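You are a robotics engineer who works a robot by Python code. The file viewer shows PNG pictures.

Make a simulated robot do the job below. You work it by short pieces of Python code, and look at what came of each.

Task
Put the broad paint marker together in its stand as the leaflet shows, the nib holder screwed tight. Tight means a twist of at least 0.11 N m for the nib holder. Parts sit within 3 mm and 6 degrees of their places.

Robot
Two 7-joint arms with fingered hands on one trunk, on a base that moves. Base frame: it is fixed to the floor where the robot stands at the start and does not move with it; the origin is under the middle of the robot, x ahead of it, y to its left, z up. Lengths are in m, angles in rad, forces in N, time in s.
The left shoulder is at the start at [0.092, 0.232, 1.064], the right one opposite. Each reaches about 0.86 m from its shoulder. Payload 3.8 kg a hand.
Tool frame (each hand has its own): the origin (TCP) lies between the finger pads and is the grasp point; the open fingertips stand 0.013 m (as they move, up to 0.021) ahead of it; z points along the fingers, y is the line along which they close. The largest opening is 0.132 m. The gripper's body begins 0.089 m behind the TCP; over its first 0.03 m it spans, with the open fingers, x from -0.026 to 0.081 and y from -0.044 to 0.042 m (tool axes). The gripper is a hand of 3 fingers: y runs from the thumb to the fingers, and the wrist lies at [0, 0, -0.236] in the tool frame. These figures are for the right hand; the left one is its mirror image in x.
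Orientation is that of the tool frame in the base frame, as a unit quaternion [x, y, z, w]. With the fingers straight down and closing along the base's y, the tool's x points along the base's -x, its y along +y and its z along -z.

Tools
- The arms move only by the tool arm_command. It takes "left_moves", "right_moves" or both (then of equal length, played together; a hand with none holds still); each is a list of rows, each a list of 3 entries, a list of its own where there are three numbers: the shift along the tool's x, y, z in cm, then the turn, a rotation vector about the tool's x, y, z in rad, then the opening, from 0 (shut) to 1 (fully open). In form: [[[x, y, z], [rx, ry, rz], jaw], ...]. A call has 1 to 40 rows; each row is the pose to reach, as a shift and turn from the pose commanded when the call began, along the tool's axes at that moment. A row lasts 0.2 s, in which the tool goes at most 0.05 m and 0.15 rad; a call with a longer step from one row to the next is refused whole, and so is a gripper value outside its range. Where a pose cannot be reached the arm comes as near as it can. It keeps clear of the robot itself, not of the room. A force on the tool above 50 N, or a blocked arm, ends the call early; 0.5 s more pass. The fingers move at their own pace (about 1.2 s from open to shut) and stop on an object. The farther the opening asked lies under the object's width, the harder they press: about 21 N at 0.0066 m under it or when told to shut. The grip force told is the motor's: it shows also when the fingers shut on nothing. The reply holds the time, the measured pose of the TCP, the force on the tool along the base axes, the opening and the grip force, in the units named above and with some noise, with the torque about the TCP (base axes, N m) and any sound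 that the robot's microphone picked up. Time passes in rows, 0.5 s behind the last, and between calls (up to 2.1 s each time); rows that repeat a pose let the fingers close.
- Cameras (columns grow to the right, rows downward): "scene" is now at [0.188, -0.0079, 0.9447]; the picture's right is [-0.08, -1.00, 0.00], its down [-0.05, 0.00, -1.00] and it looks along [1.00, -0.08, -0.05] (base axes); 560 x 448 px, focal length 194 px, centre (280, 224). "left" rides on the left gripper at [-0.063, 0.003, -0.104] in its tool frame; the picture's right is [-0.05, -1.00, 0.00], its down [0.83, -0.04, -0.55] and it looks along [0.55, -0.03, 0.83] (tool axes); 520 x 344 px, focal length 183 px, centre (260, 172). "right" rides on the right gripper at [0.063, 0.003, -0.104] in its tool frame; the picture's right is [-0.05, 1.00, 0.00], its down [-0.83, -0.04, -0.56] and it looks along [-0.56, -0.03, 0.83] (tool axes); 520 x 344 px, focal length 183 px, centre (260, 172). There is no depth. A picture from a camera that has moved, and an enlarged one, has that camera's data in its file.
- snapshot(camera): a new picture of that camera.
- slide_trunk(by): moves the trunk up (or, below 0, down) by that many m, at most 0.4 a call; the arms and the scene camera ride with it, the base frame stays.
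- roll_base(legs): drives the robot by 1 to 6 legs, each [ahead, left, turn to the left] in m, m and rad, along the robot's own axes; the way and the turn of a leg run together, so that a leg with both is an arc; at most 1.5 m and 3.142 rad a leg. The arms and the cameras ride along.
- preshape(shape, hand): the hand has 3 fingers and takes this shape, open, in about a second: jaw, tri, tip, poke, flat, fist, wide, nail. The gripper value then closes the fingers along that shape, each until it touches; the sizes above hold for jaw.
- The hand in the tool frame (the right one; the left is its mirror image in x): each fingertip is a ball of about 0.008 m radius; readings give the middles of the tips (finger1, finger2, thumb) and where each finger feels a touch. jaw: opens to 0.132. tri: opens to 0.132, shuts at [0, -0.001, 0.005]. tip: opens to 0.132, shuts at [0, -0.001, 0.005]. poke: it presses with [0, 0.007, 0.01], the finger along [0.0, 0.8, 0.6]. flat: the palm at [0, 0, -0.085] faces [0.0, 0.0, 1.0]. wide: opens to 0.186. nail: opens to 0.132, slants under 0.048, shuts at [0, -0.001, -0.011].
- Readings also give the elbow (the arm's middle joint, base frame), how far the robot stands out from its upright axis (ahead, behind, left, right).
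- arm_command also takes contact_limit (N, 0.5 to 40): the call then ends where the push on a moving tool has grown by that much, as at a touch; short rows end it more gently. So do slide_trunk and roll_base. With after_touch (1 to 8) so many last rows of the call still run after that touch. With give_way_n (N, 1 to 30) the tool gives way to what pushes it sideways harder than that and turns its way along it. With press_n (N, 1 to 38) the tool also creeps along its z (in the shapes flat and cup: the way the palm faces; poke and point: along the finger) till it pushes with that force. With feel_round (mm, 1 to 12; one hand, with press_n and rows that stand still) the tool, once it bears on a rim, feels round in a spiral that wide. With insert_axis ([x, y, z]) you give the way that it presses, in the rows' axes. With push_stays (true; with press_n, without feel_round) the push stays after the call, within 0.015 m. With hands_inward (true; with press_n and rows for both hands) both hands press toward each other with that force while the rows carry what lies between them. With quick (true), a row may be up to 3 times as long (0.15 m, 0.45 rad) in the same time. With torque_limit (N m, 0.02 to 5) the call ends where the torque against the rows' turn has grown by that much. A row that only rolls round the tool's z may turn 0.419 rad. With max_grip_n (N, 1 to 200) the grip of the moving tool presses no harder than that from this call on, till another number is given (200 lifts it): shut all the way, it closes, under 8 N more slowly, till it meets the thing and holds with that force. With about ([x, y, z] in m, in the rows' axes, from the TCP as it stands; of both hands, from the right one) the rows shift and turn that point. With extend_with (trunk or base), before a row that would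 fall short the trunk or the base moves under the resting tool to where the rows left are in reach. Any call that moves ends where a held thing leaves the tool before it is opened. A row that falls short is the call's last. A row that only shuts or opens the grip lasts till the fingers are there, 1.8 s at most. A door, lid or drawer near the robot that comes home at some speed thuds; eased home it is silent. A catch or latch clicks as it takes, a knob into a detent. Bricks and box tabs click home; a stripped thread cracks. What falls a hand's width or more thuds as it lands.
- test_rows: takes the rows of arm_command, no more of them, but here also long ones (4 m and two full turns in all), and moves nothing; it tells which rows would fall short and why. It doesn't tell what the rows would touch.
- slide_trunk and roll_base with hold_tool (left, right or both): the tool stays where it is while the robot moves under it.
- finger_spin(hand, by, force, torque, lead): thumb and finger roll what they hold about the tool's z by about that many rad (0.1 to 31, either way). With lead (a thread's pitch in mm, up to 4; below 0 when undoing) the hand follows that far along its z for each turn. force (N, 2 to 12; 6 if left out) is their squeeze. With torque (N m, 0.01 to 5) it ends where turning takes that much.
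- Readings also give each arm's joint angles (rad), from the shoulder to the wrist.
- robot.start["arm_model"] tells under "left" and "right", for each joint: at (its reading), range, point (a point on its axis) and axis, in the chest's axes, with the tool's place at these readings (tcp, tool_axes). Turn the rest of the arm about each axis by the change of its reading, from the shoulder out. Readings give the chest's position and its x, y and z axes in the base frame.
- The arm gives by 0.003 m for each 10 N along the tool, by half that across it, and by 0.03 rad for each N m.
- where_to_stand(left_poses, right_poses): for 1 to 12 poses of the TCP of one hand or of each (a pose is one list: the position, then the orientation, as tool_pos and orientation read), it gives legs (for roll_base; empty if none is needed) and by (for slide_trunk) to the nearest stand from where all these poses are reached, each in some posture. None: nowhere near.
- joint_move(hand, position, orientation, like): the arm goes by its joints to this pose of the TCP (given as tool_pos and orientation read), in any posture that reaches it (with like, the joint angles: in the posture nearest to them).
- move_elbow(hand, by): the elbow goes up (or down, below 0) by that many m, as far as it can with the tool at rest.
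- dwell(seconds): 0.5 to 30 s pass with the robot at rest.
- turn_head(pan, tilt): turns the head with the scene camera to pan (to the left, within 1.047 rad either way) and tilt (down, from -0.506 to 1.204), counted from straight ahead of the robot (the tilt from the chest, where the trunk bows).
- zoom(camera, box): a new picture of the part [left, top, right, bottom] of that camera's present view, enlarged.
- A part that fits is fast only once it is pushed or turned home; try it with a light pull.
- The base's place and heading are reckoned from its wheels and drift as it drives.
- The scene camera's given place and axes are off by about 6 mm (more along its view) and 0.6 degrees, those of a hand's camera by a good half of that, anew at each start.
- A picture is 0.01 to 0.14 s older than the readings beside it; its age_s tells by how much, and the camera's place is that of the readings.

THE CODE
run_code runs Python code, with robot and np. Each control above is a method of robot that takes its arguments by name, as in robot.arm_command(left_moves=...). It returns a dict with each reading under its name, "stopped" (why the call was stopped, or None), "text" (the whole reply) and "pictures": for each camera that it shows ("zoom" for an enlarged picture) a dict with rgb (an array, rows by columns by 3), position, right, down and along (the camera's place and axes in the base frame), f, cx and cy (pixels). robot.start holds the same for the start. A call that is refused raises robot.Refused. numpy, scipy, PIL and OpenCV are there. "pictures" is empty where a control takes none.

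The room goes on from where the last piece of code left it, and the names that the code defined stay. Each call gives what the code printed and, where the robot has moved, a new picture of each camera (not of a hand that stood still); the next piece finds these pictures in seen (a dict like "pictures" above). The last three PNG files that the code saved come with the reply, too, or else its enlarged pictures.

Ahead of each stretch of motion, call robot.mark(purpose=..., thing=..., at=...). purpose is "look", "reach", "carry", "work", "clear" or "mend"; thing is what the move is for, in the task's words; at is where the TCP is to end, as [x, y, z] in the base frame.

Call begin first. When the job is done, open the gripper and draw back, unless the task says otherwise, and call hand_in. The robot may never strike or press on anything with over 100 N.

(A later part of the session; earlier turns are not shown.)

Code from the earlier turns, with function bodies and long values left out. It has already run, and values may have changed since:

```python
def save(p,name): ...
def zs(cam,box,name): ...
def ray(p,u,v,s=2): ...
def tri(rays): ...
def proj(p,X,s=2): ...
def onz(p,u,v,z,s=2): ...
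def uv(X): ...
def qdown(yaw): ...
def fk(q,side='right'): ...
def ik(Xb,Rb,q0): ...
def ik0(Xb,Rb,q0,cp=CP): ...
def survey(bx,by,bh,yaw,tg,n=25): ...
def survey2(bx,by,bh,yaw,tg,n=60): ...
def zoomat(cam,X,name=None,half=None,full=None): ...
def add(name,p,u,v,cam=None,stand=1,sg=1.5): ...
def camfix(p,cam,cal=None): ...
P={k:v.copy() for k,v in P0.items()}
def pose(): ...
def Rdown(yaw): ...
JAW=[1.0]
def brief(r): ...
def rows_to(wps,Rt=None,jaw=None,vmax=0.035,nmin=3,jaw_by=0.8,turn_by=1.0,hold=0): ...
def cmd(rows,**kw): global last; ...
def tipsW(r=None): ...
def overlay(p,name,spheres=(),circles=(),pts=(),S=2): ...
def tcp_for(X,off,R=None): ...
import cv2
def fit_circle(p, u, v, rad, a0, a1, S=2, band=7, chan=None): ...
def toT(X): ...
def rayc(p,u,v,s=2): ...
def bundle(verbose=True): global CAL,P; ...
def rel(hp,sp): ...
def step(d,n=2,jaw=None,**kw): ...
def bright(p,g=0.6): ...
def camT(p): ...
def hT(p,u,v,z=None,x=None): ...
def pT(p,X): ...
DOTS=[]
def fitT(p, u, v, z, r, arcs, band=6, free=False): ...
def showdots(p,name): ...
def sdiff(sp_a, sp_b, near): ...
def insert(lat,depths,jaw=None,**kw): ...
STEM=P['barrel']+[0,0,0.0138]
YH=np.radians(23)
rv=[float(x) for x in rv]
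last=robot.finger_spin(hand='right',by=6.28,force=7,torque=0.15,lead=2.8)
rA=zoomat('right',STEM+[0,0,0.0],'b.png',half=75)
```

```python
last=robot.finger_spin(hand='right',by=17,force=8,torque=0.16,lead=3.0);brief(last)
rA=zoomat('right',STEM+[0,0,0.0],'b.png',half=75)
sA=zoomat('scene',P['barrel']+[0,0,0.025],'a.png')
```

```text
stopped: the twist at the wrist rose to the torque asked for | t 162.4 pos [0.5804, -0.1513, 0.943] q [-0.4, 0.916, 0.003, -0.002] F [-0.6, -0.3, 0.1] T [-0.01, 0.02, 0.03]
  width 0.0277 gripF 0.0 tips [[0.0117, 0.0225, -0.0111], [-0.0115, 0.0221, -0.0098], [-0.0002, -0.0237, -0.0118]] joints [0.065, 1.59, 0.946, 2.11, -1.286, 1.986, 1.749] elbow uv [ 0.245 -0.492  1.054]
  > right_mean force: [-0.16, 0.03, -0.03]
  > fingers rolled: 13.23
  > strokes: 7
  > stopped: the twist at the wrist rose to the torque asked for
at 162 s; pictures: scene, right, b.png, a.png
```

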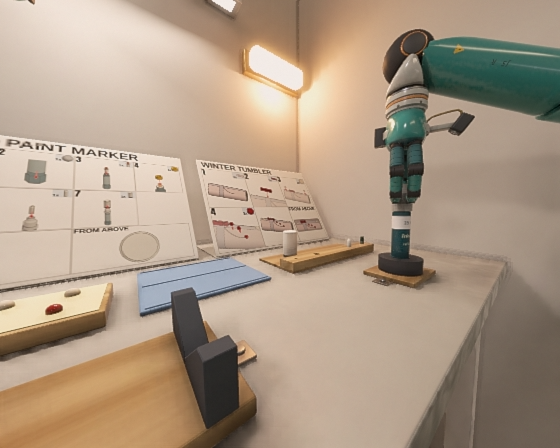

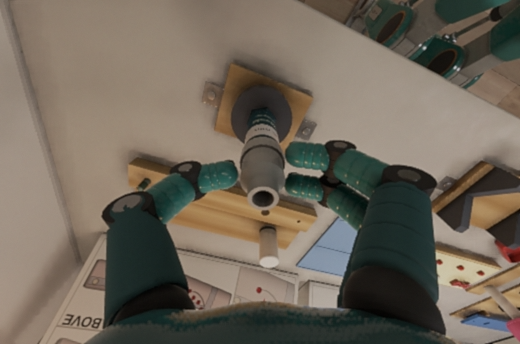

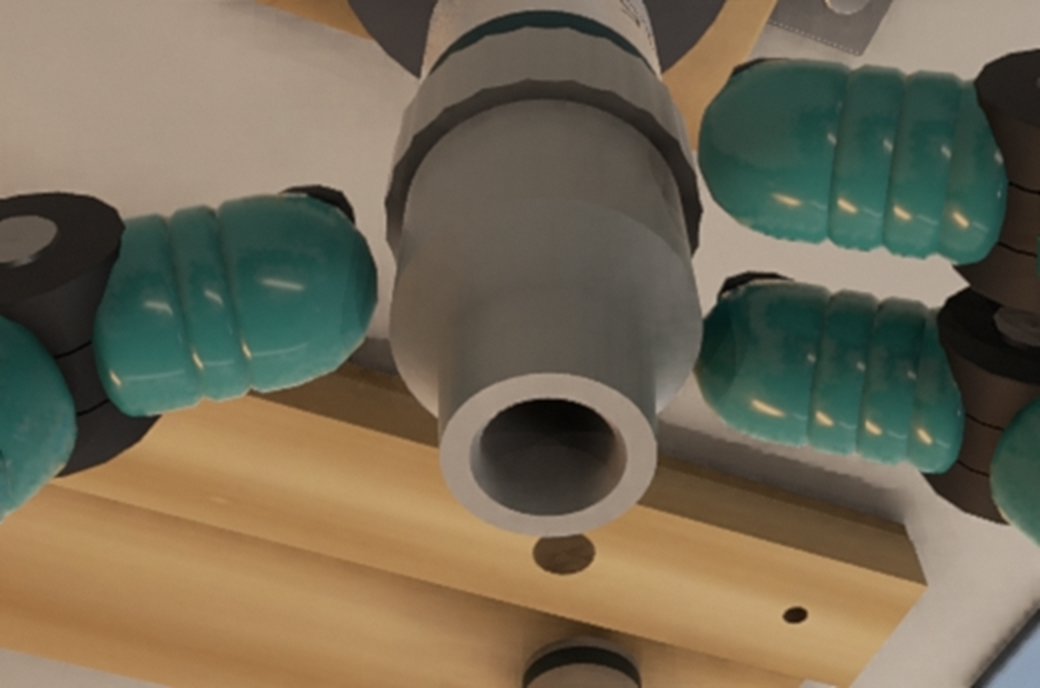

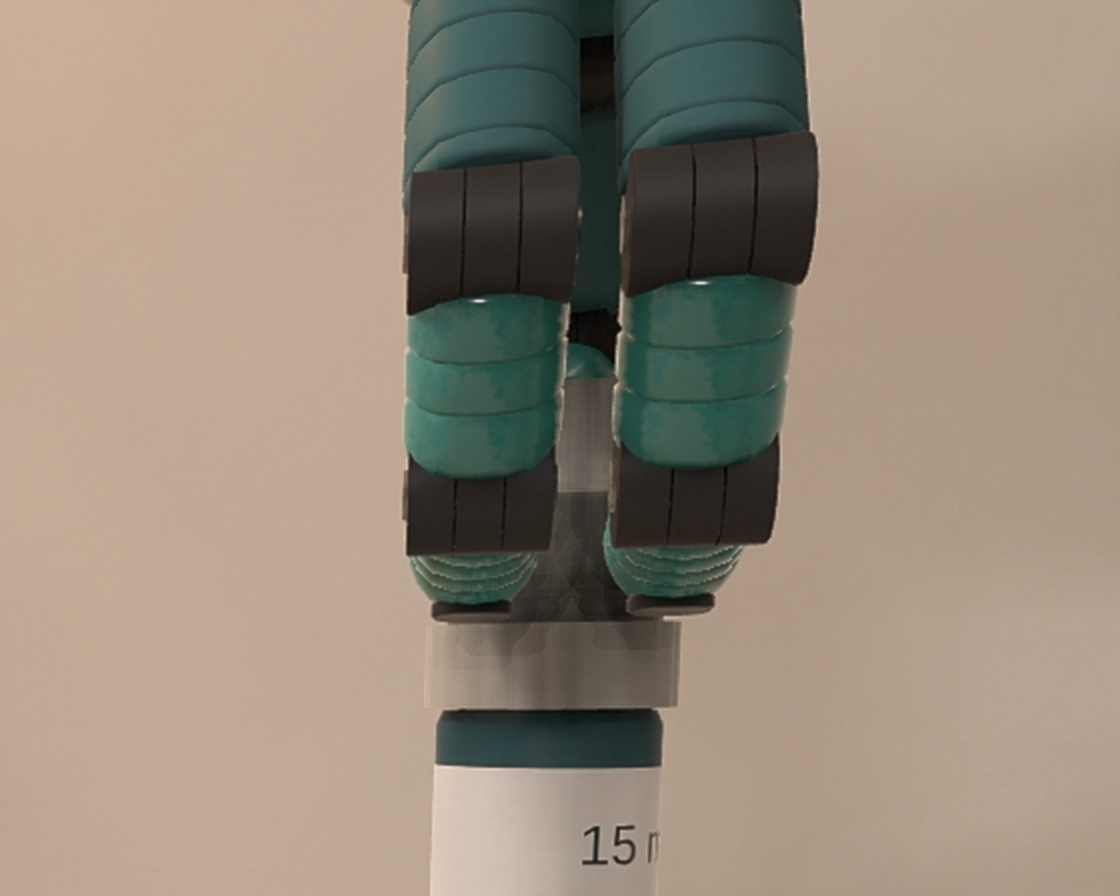

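```python
JAW[0]=0.0277/0.132
before=rA
cmd([[[0,0,0],[0,0,0],0.0]],max_grip_n=10)
T0=last['right_torque'][2];q0=last['right_joint angles'][6]
cmd([[[0,0,0],[0,0,0.025*(i+1)],0.0] for i in range(14)],torque_limit=0.14)
print('turned',last['right_joint angles'][6]-q0)
rA=zoomat('right',STEM+[0,0,0.0],'b.png',half=75)
sA=zoomat('scene',P['barrel']+[0,0,0.025],'a.png')
```

```text
stopped: None | t 163.3 pos [0.5804, -0.1513, 0.9431] q [-0.4, 0.916, 0.003, -0.002] F [-0.3, 0.0, -0.6] T [0.0, 0.0, 0.02]
  width 0.0197 gripF 7.3 tips [[0.0119, 0.0157, -0.011], [-0.0111, 0.0166, -0.0103], [0.0002, -0.0208, -0.0118]] joints [0.065, 1.59, 0.946, 2.11, -1.285, 1.986, 1.749] elbow uv [ 0.245 -0.492  1.054]
  > right_mean force: [0.06, -0.03, 0.19]
  > right_touch: [[0.008, 0.0098, -0.0112], [-0.0087, 0.011, -0.0109], [-0.0001, -0.0129, -0.0122]]
  > right joints allow a turn about the tool's z of: [1.222, -4.712]
stopped: stopped in row 6 (right hand): the torque grew by the amount asked; the commanded pose is now the measured one | t 165.8 pos [0.5801, -0.151, 0.9431] q [-0.349, 0.937, 0.004, -0.002] F [0.4, -0.4, 0.8] T [0.03, 0.06, 0.11]
  width 0.0183 gripF 9.5 tips [[0.0119, 0.0157, -0.011], [-0.0111, 0.0166, -0.0103], [0.0005, -0.02, -0.012]] joints [-0.058, 1.611, 1.028, 2.11, -1.276, 1.937, 1.841] elbow uv [ 0.238 -0.491  1.063]
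  > right_touch: [[0.0067, 0.0099, -0.0044], [-0.0084, 0.0123, -0.0073], [-0.0004, -0.0131, -0.0117]]
  > right joints allow a turn about the tool's z of: [1.047, -4.887]
  > stopped in row 6 (right hand): the torque grew by the amount asked; the commanded pose is now the measured one
turned 0.09199999999999986
at 166 s; pictures: scene, right, b.png, a.png
```

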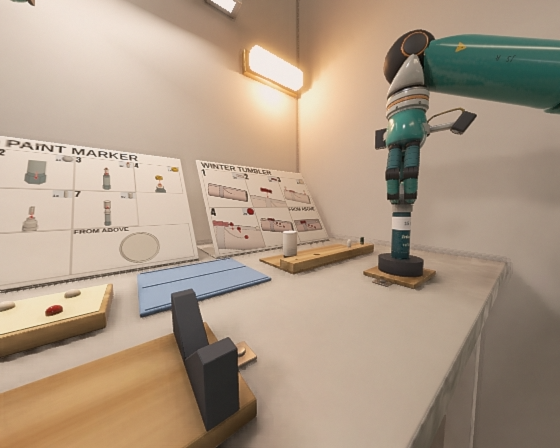

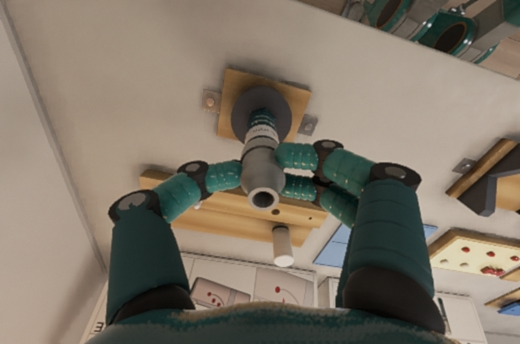

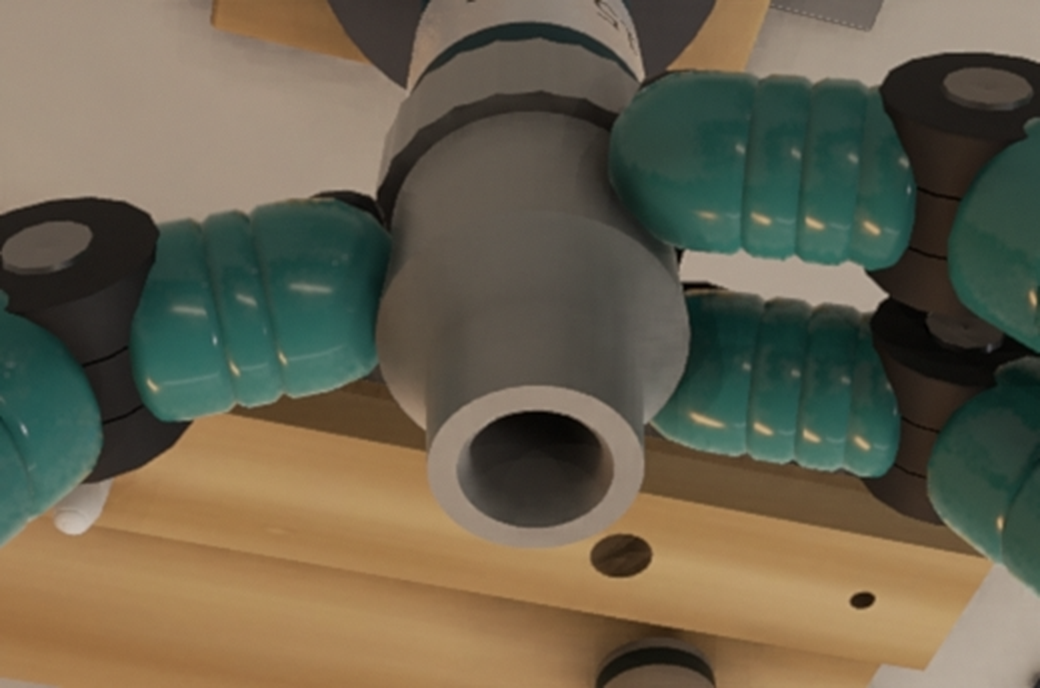

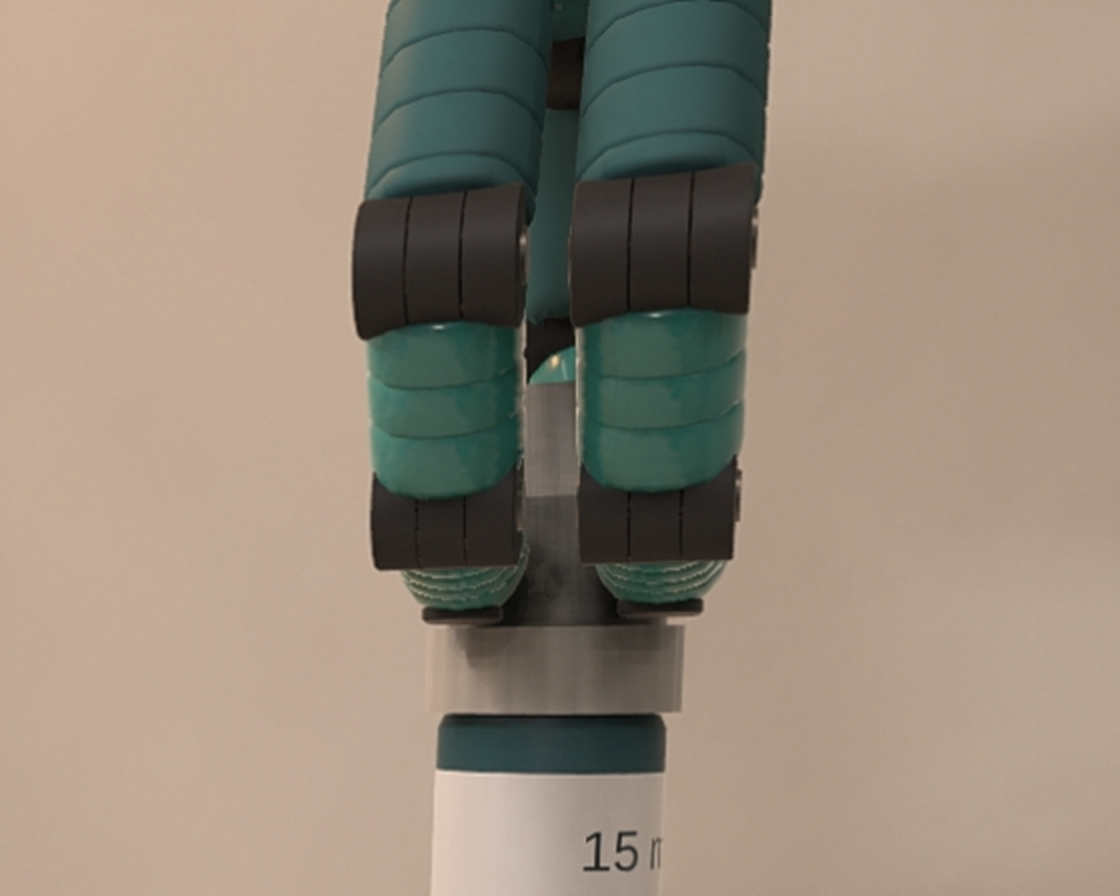

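```python
robot.mark(purpose='clear',thing='nib holder of the paint marker',at=[0.58,-0.151,0.99])
cmd([[[0,0,0.0],[0,0,0],0.032/0.132]])
YN=np.radians(53)
G=tcp_for(P['nib'],[0,0.0028,0],Rdown(YN));G[2]=0.845
robot.mark(purpose='reach',thing='white nib of the paint marker',at=[float(x) for x in G])
p0=pose()[0]
rows=rows_to([p0+[0,0,0.025],p0+[0.002,0,0.046],p0+[0.05,0,0.053],[0.705,-0.15,0.945],G+[-0.002,0,0.04],G],Rdown(YN),vmax=0.03,turn_by=0.8)
n=len(rows)
for i,rw in enumerate(rows): rw[2]=float(np.interp(i,[0,5,9],[0.032,0.032,0.02])/0.132)
print(len(rows),robot.test_rows(right_moves=rows)['text'])
cmd(rows)
print(toT(P['nib']))
rA=zoomat('right',P['nib']+[0,0,-0.008],'b.png',half=52)
sA=zoomat('scene',P['nib']+[0,0,0.0],'a.png')
```

```text
stopped: None | t 167.1 pos [0.58, -0.1511, 0.9431] q [-0.347, 0.938, 0.004, -0.001] F [-0.7, -0.8, -0.3] T [0.01, -0.01, -0.03]
  width 0.0311 gripF 0.1 tips [[0.0123, 0.024, -0.0113], [-0.0115, 0.0243, -0.0101], [0.0, -0.0249, -0.0123]] joints [-0.058, 1.609, 1.028, 2.11, -1.276, 1.937, 1.847] elbow uv [ 0.238 -0.491  1.063]
  > right_mean force: [0.22, 0.14, 0.21]
  > right joints allow a turn about the tool's z of: [1.047, -4.887]
15 every row is in reach
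right fingertips at the last pose, as now bent (base frame): [[0.71, -0.146, 0.856], [0.724, -0.126, 0.855], [0.756, -0.165, 0.857]]
stopped: None | t 170.4 pos [0.7348, -0.1505, 0.8457] q [-0.446, 0.895, -0.002, 0.001] F [-0.1, 0.7, -0.1] T [0.0, 0.0, 0.0]
  width 0.0199 gripF 0.1 tips [[0.0123, 0.0181, -0.0107], [-0.012, 0.0174, -0.0108], [0.0001, -0.0188, -0.0125]] joints [-0.452, 2.101, 0.728, 1.543, -1.166, 1.285, 1.225] elbow uv [ 0.335 -0.443  1.155]
  > right joints allow a turn about the tool's z of: [1.745, -4.189]
[-0.0008  0.0019 -0.0152]
at 170 s; pictures: scene, right, b.png, a.png
```

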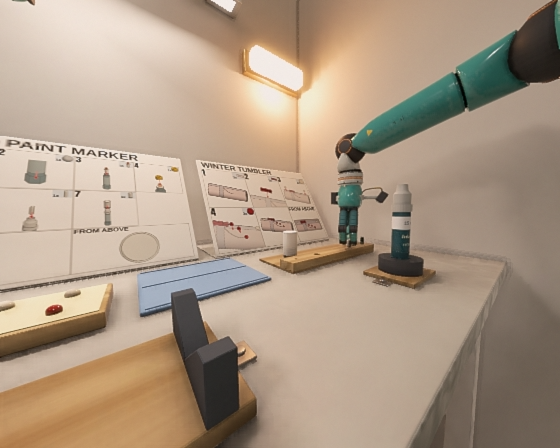

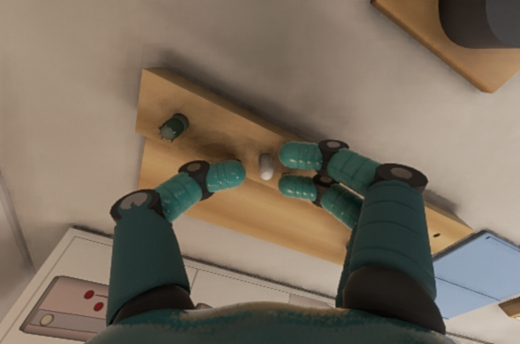

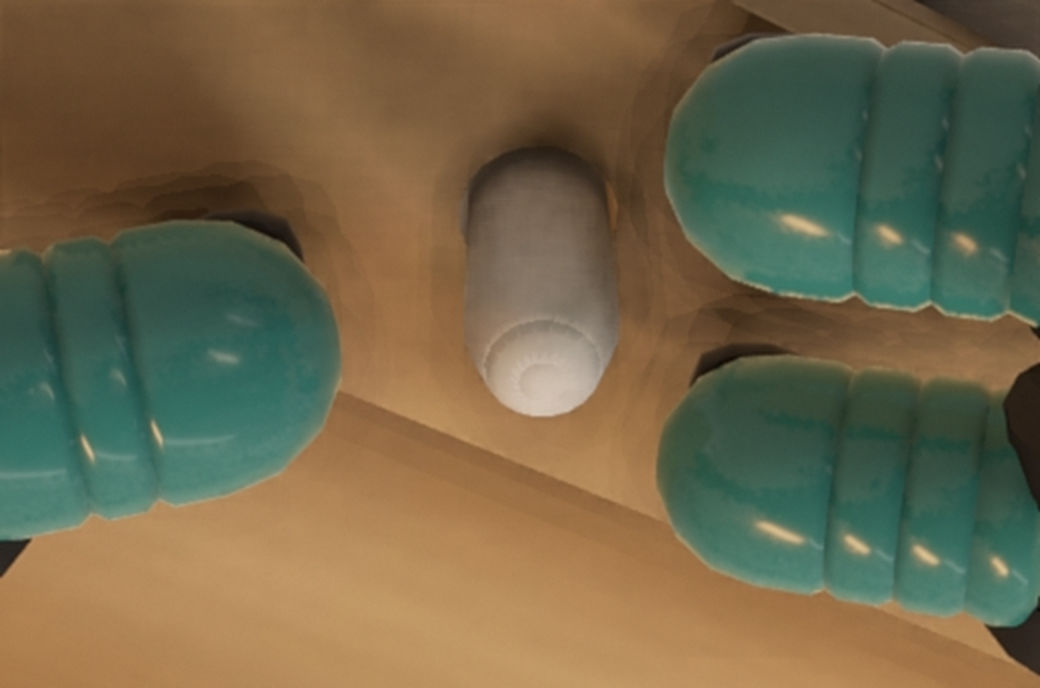

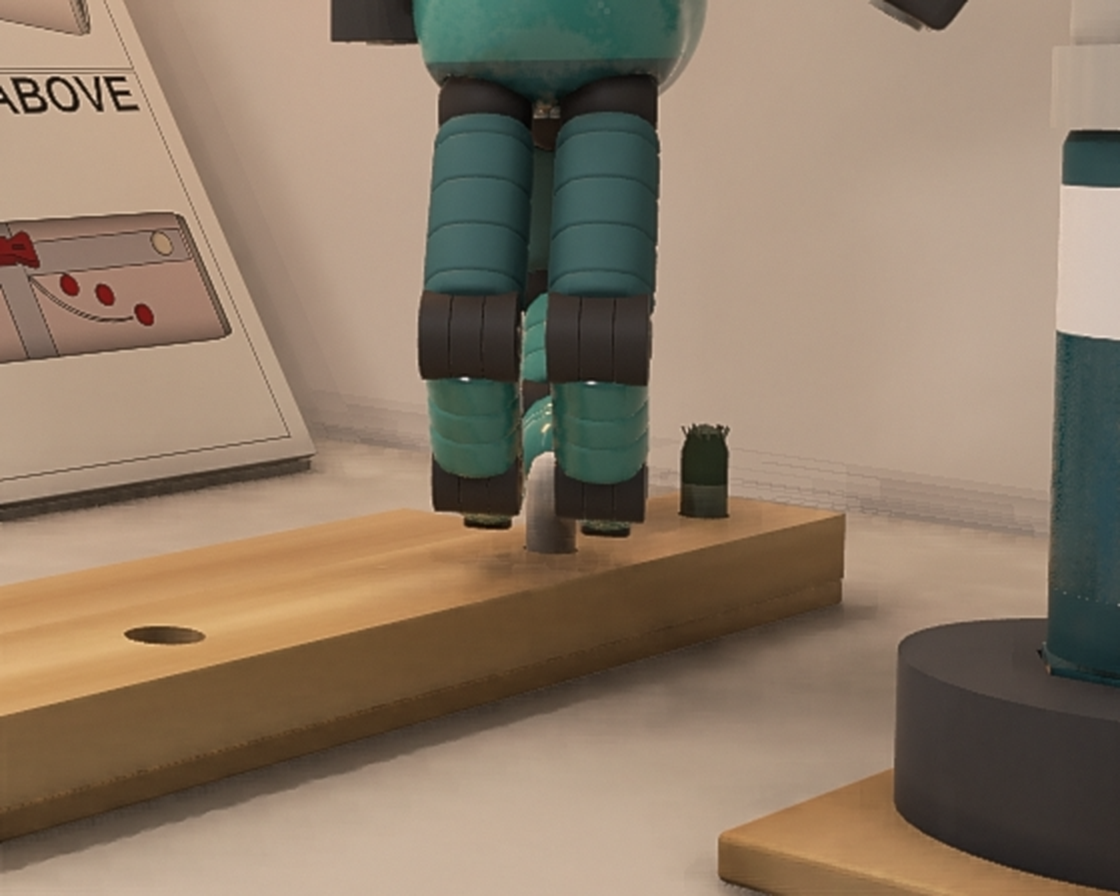

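```python
zr=0.8457-0.841
cn=fitT(rA,540,213,zr,0.0052,[(-70,70)],free=True)
print('top',hT(rA,544,381,z=zr-0.021),'ring',hT(rA,543,368,z=zr-0.0185),'widest',hT(rA,543,316,z=zr-0.0125),hT(rA,543,316,x=cn[0]),hT(rA,544,381,x=cn[0]));DOTS.clear()
```

```text
fit [0.1087 2.518  4.7   ] r 5.32 rms 0.147
top [ 0.0004  0.0025 -0.0163] ring [-0.0003  0.0024 -0.0138] widest [-0.0004  0.0026 -0.0078] [ 0.0001  0.0026 -0.0086] [ 0.0001  0.0025 -0.0158]
at 170 s; pictures: none, as the robot has not moved
```

```python
d_=[0.0,-0.02,0.35]
cmd([[[0,-0.01,0.2],[0,0,0],0.016/0.132],[d_,[0,0,0],0.012/0.132],[d_,[0,0,0],0.001/0.132]],max_grip_n=4)
rA=zoomat('right',P['nib']+[0,0,-0.008],'b.png',half=52)
sA=zoomat('scene',P['nib']+[0,0,0.0],'a.png')
```

```text
stopped: None | t 172.6 pos [0.7364, -0.1499, 0.8421] q [-0.447, 0.895, -0.003, 0.001] F [-0.1, 0.6, 0.4] T [0.01, -0.01, -0.01]
  width 0.0003 gripF 3.7 tips [[0.0123, 0.0059, -0.0113], [-0.0112, 0.0055, -0.0129], [-0.0001, -0.0086, -0.0125]] joints [-0.461, 2.107, 0.723, 1.541, -1.162, 1.272, 1.222] elbow uv [ 0.338 -0.44   1.153]
  > right_touch: [[0.0052, 0.0048, -0.0126], [-0.004, 0.0055, -0.0117], [0.0004, -0.0001, -0.0118]]
  > right joints allow a turn about the tool's z of: [1.745, -4.189]
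at 173 s; pictures: scene, right, b.png, a.png
```

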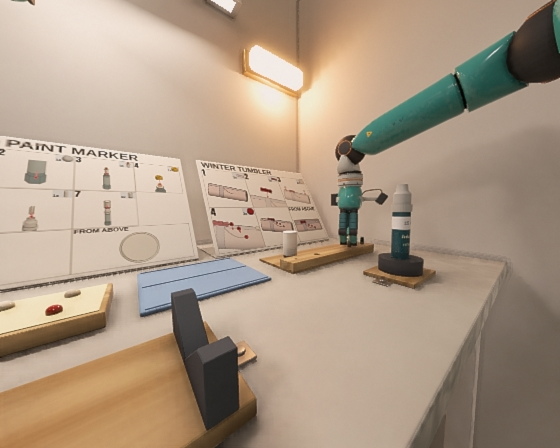

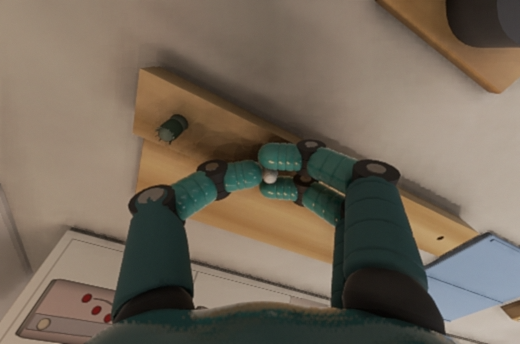

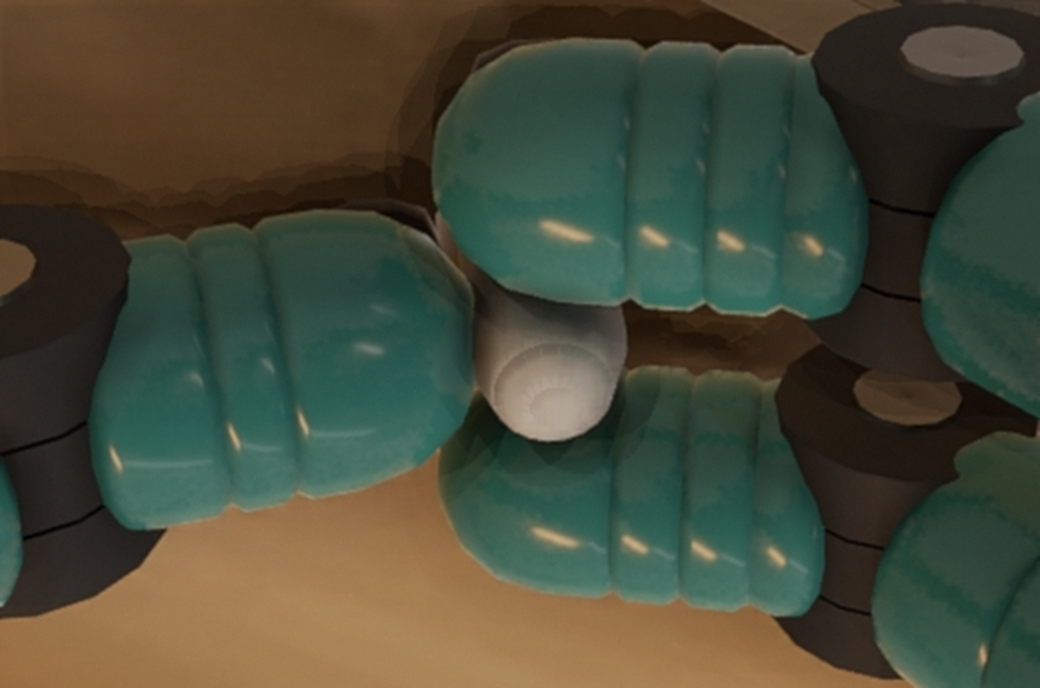

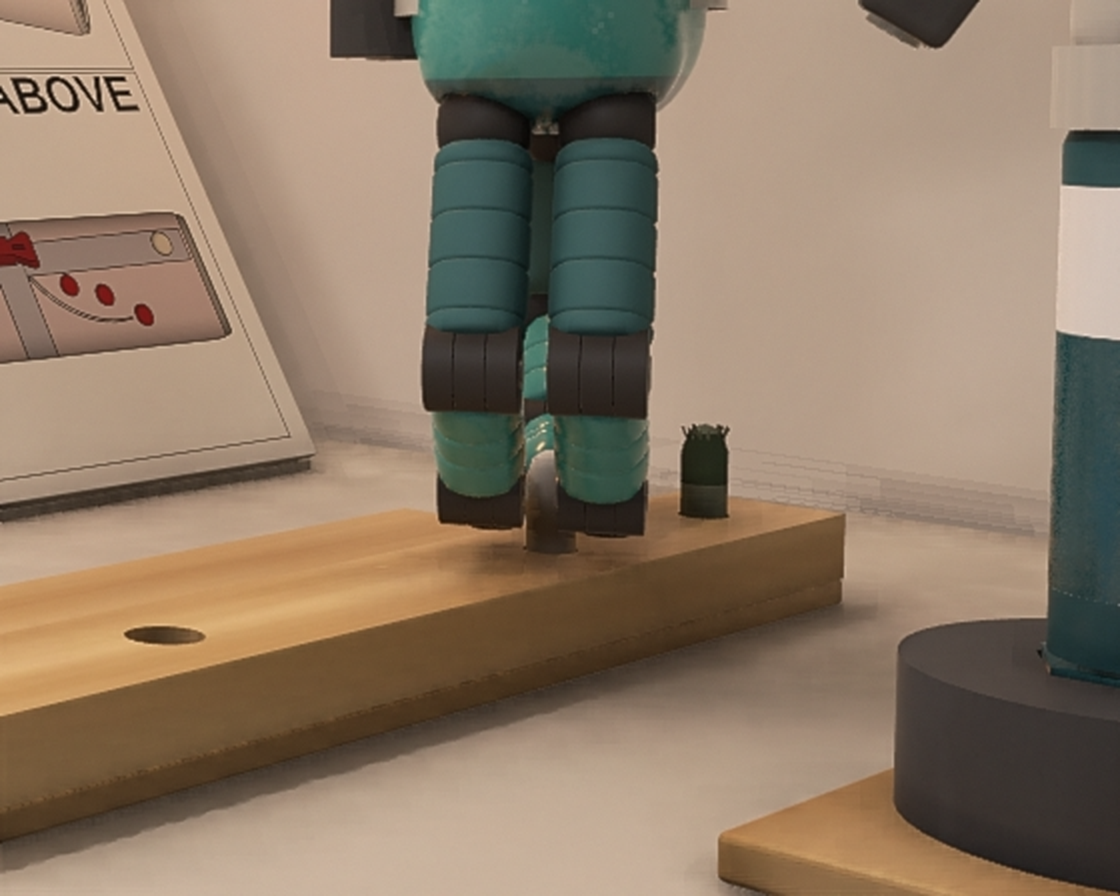

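```python
robot.mark(purpose='carry',thing='white nib of the paint marker',at=[0.585,-0.154,0.995])
cmd([[[0,0,-z],[0,0,0],JAW[0]] for z in (0.3,0.8,1.5,2.2,2.8)])
rA=zoomat('right',pose()[0]+[0,0,0.003],'b.png',half=52)
sA=zoomat('scene',P['nib']+[0,0,0.0],'a.png')
```

```text
stopped: None | t 173.9 pos [0.7363, -0.1512, 0.8691] q [-0.447, 0.895, -0.002, 0.0] F [0.2, -0.8, -0.5] T [-0.02, 0.01, 0.01]
  width 0.0003 gripF 3.5 tips [[0.0116, 0.0048, -0.0108], [-0.0116, 0.0033, -0.0123], [-0.0001, -0.0086, -0.0125]] joints [-0.394, 2.091, 0.74, 1.532, -1.169, 1.358, 1.225] elbow uv [ 0.332 -0.444  1.158]
  > right_touch: [[0.0047, 0.0062, -0.0117], [-0.0047, 0.0044, -0.0121], [-0.0016, 0.0, -0.0129]]
  > right joints allow a turn about the tool's z of: [1.745, -4.189]
at 174 s; pictures: scene, right, b.png, a.png
```

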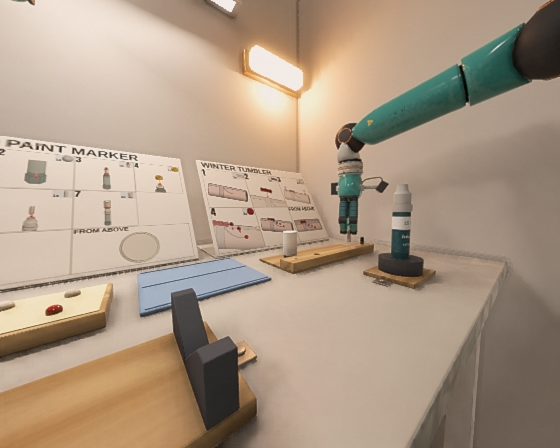

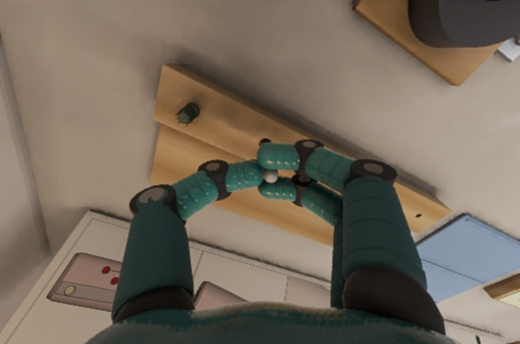

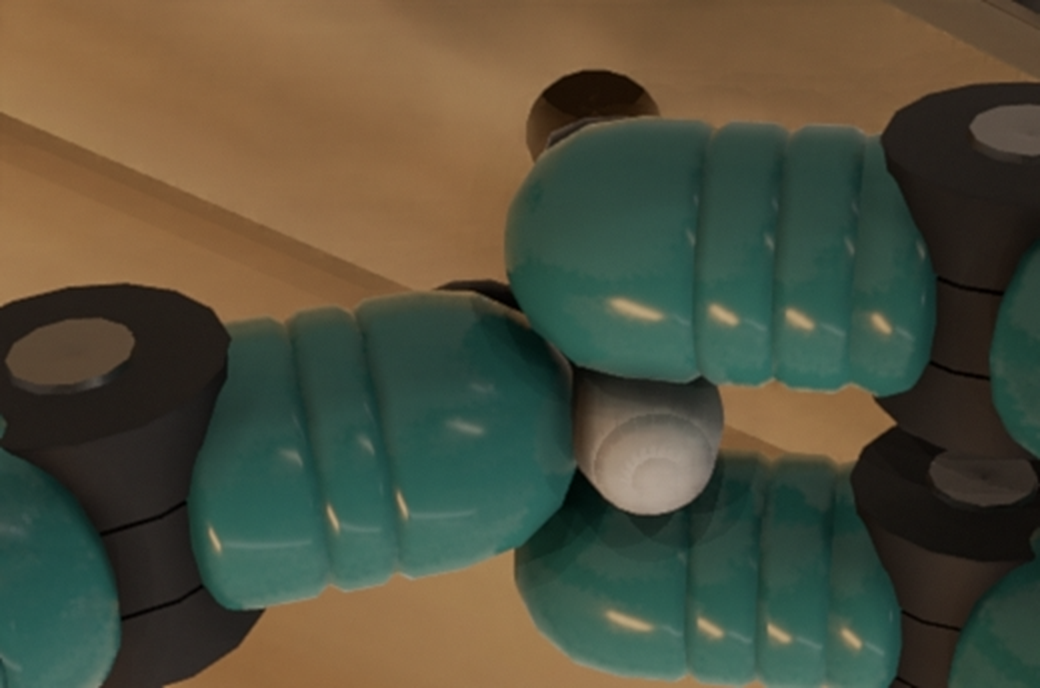

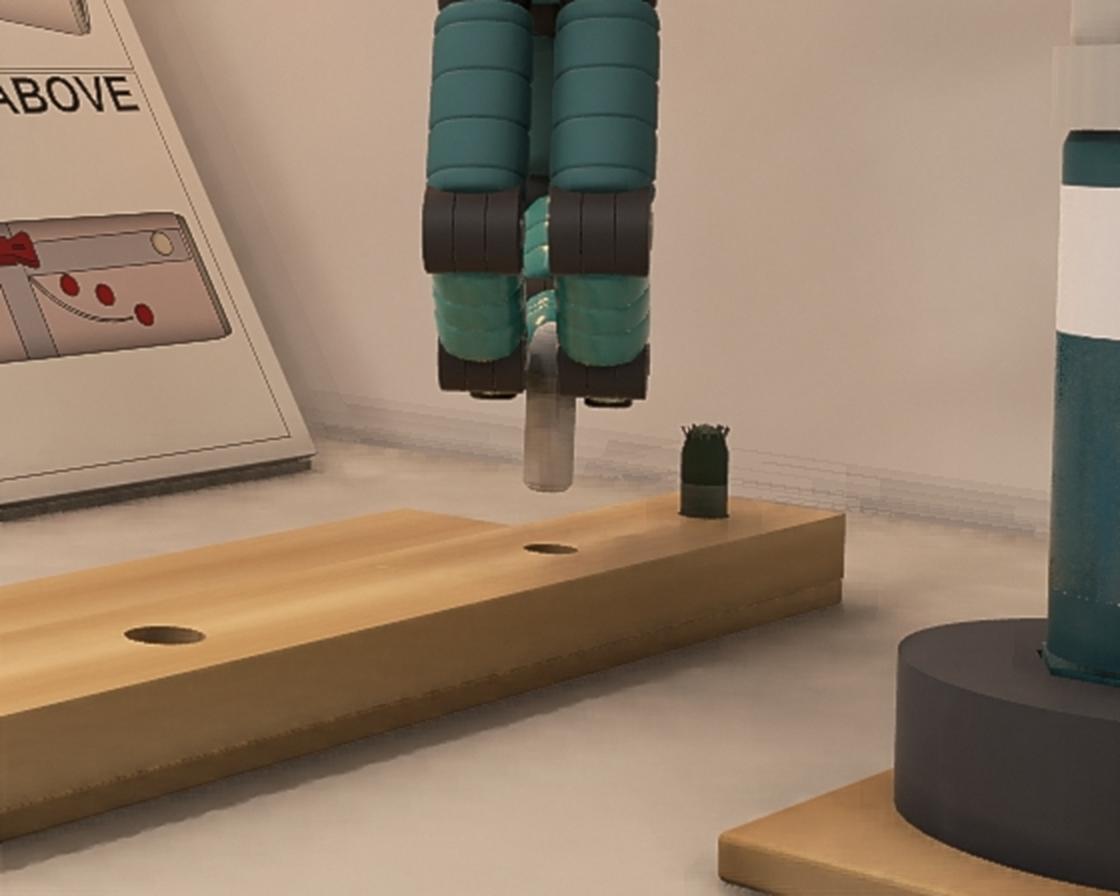

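```python
sdiff((549,486),(551,400),P['nib'])
print(hT(rA,653,478,z=-0.020),hT(rA,648,420,z=-0.0125))
YP=np.radians(-3)
HT=P['barrel']+[0,0,0.033]
G=tcp_for(HT+[0,0,0.005],[0,0.003,0.0155],Rdown(YP));print(G)
p0=pose()[0]
rows=rows_to([p0+[-0.006,0,0.05],[0.665,-0.153,0.995],G+[0.015,0,0.01],G],Rdown(YP),vmax=0.028,turn_by=0.85)
print(len(rows),robot.test_rows(right_moves=rows)['text'])
cmd(rows)
rA=zoomat('right',HT+[0,0,0.008],'b.png',half=56)
sA=zoomat('scene',HT+[0,0,0.0],'a.png')
overlay(bright(rA,0.6),'b.png')
```

```text
scene: side 0.13 up 18.41  side dir in tool [ 0.998 -0.067  0.002]
[ 0.0009  0.0053 -0.02  ] [-0.      0.0053 -0.0125]
[ 0.5811 -0.1536  0.9995]
14 every row is in reach
right fingertips at the last pose, as now bent (base frame): [[0.569, -0.148, 1.011], [0.593, -0.15, 1.012], [0.581, -0.162, 1.013]]
stopped: None | t 177.1 pos [0.5806, -0.1539, 0.9992] q [0.026, 1.0, 0.003, -0.002] F [0.3, 0.2, 0.0] T [0.0, 0.02, -0.01]
  width 0.0003 gripF 3.2 tips [[0.0116, 0.0048, -0.0108], [-0.0116, 0.0033, -0.0123], [-0.0003, -0.0073, -0.0127]] joints [-0.182, 1.707, 1.248, 2.002, -1.176, 2.004, 2.595] elbow uv [ 0.247 -0.485  1.1  ]
  > right_touch: [[0.0057, 0.0063, -0.0123], [-0.0048, 0.0042, -0.0112], [-0.0006, 0.0004, -0.0117]]
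  > right joints allow a turn about the tool's z of: [0.349, -5.585]
at 177 s; pictures: scene, right, a.png, b.png
```

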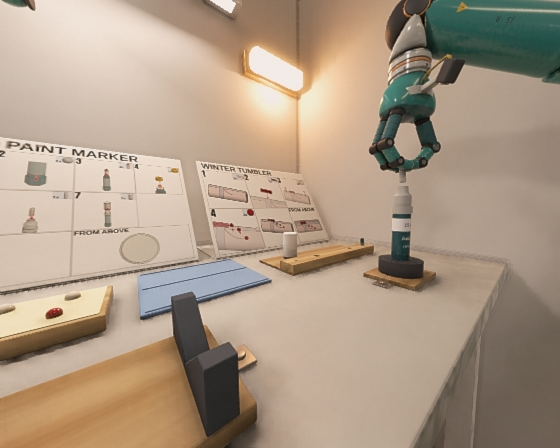

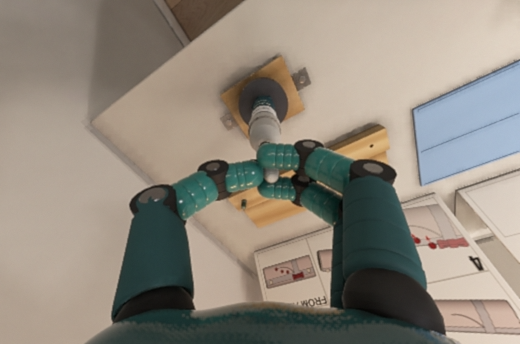

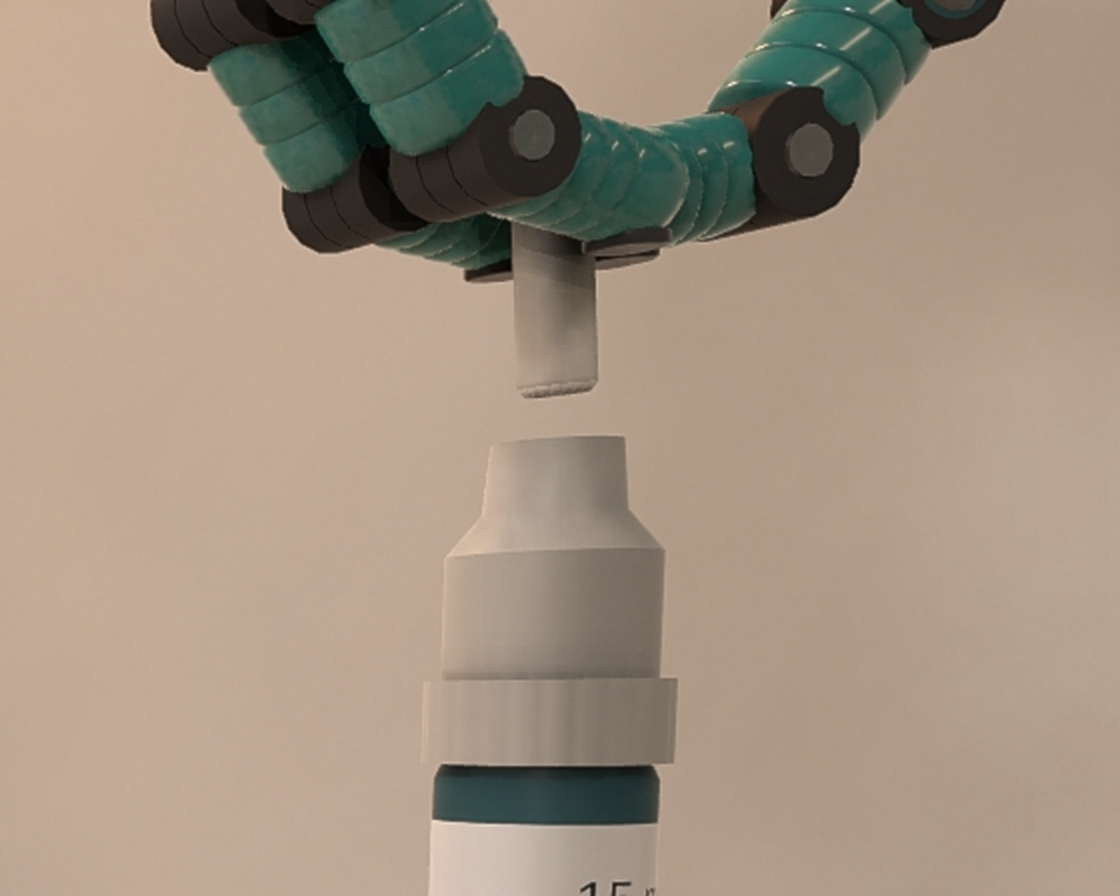

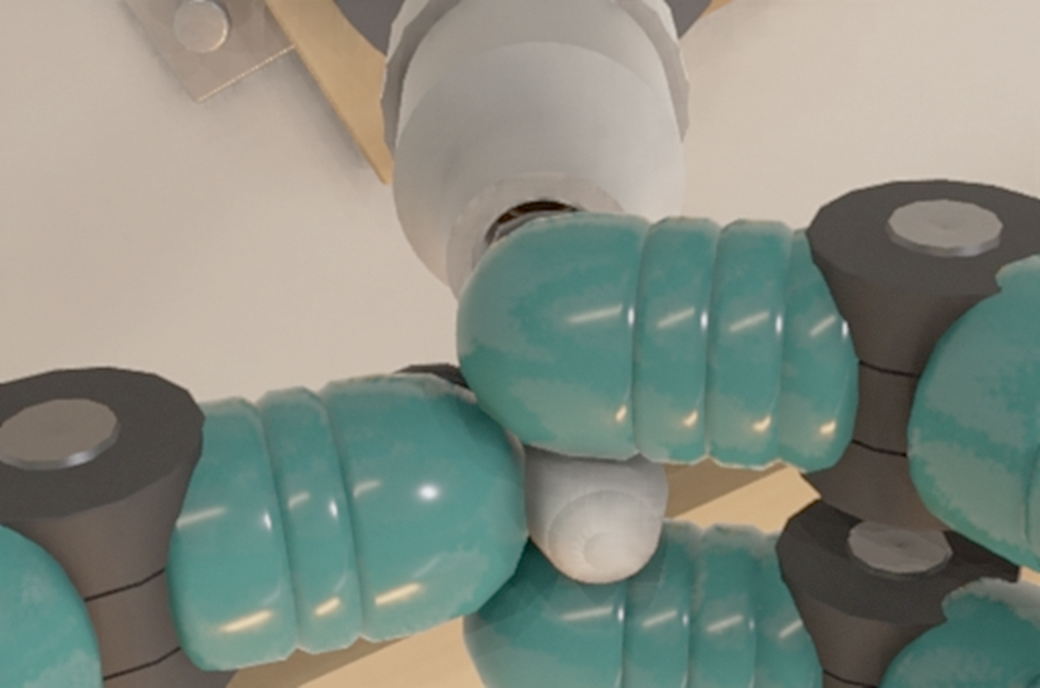

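```python
def sedge(p,v,u0,u1,w=5):
    im=cv2.GaussianBlur(cv2.resize(p['rgb'],None,fx=2,fy=2,interpolation=cv2.INTER_CUBIC).astype(np.float32),(0,0),1.0)
    row=im[int(v)-4:int(v)+5].mean(0);g=np.linalg.norm(np.gradient(row,axis=0),axis=1);out=[]
    for u in (u0,u1):
        k=int(u)-w+g[int(u)-w:int(u)+w+1].argmax();a_,b_,c_=g[k-1:k+2];out.append(k+0.5+0.5*(a_-c_)/(a_-2*b_+c_))
    return (np.mean(out),v)
nb=sedge(sA,375,517,598);nt=sedge(sA,292,514,596);ht=sedge(sA,452,490,626);print(nb,nt,ht)
s1,u1,sv=sdiff(nb,nt,HT);s2,u2,_=sdiff(nb,ht,HT);sdiff((557.5,395),(558,440),HT)
tx=0.0;ty=(s1/u1-sv[0]*tx)/sv[1];print('ty',ty)
zt=0.9992-0.979
g0=hT(rA,595,492,z=-0.0125);print('nib at grip',g0,'top',hT(rA,602,547,z=-0.020))
foot=g0+np.array([-tx,-ty,1])*0.028;print('foot',foot)
h1=fitT(rA,540,258,zt,0.0082,[(-110,50)])
h2=fitT(rA,540,258,zt,0.0059,[(-60,25)])
h3=fitT(rA,538,173,zt+0.0167,0.0136,[(-130,-80),(-50,50),(85,105)])
showdots(rA,'b.png');print(pose()[1].inv().apply([0,0,-1]))
```

```text
(np.float64(558.6927536353469), 375) (np.float64(554.7565691769123), 292) (np.float64(557.5378287769854), 452)
  scene: side -0.86 up 11.82  side dir in tool [ 0.676 -0.737 -0.002]
  scene: side 0.21 up -10.96  side dir in tool [ 0.676 -0.737 -0.002]
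  scene: side 0.27 up -6.42  side dir in tool [ 0.676 -0.737 -0.002]
ty 0.0981448814150734
nib at grip [ 0.0001  0.0055 -0.0125] top [ 0.001   0.0056 -0.02  ]
foot [0.0001 0.0027 0.0155]
  fit [ 0.9499  2.6715 20.2   ] r 8.2 rms 0.151
  fit [ 0.68    2.8405 20.2   ] r 5.9 rms 0.077
  fit [ 0.3895  2.7092 36.9   ] r 13.6 rms 0.198
[-0.0042 -0.0059  1.    ]
at 177 s; pictures: b.png
```

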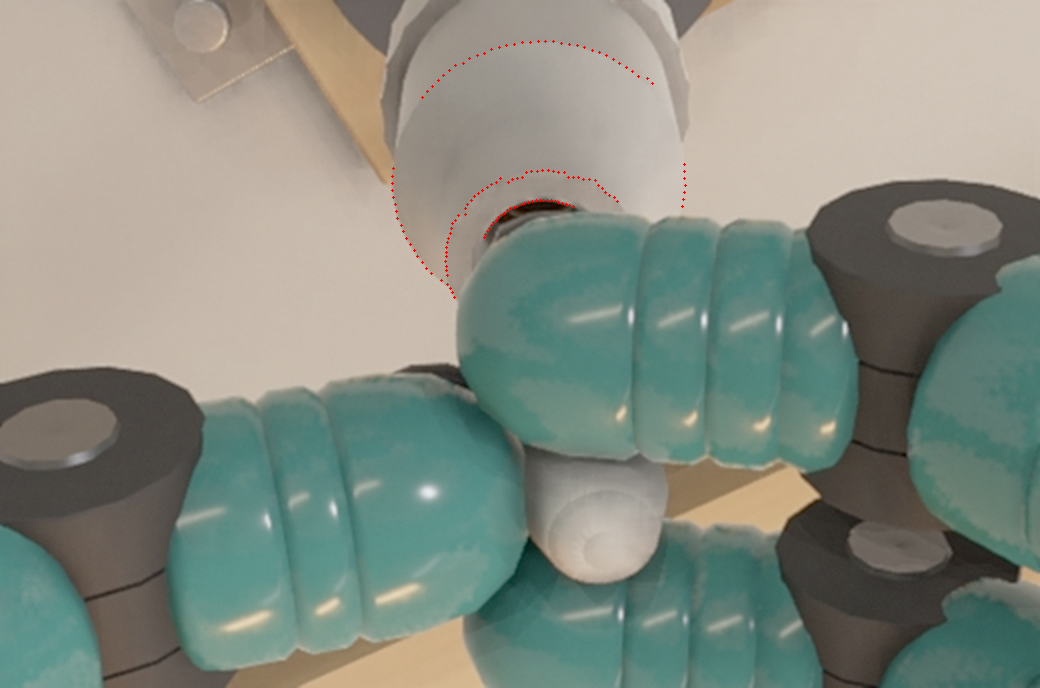

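```python
cmd([[[0.015,-0.01,0.24],[-0.04,0,0],JAW[0]],[[0.03,-0.02,0.48],[-0.08,0,0],JAW[0]]],about=[0.0001,0.003,0.0145])
rA=zoomat('right',HT+[0,0,0.004],'b.png',half=56)
sA=zoomat('scene',HT+[0,0,0.0],'a.png')
overlay(bright(rA,0.6),'b.png')
```

```text
stopped: None | t 177.8 pos [0.581, -0.155, 0.9952] q [0.027, 0.999, 0.04, 0.001] F [0.5, -0.1, -0.1] T [0.06, -0.02, -0.05]
  width 0.0003 gripF 3.2 tips [[0.0116, 0.0048, -0.0108], [-0.0116, 0.0033, -0.0123], [-0.0003, -0.0073, -0.0127]] joints [-0.171, 1.649, 1.246, 2.004, -1.169, 1.972, 2.567] elbow uv [ 0.235 -0.488  1.087]
  > right_touch: [[0.0044, 0.006, -0.0115], [-0.0051, 0.0039, -0.0121], [-0.0011, 0.0004, -0.0111]]
  > right joints allow a turn about the tool's z of: [0.349, -5.585]
at 178 s; pictures: scene, right, a.png, b.png
```

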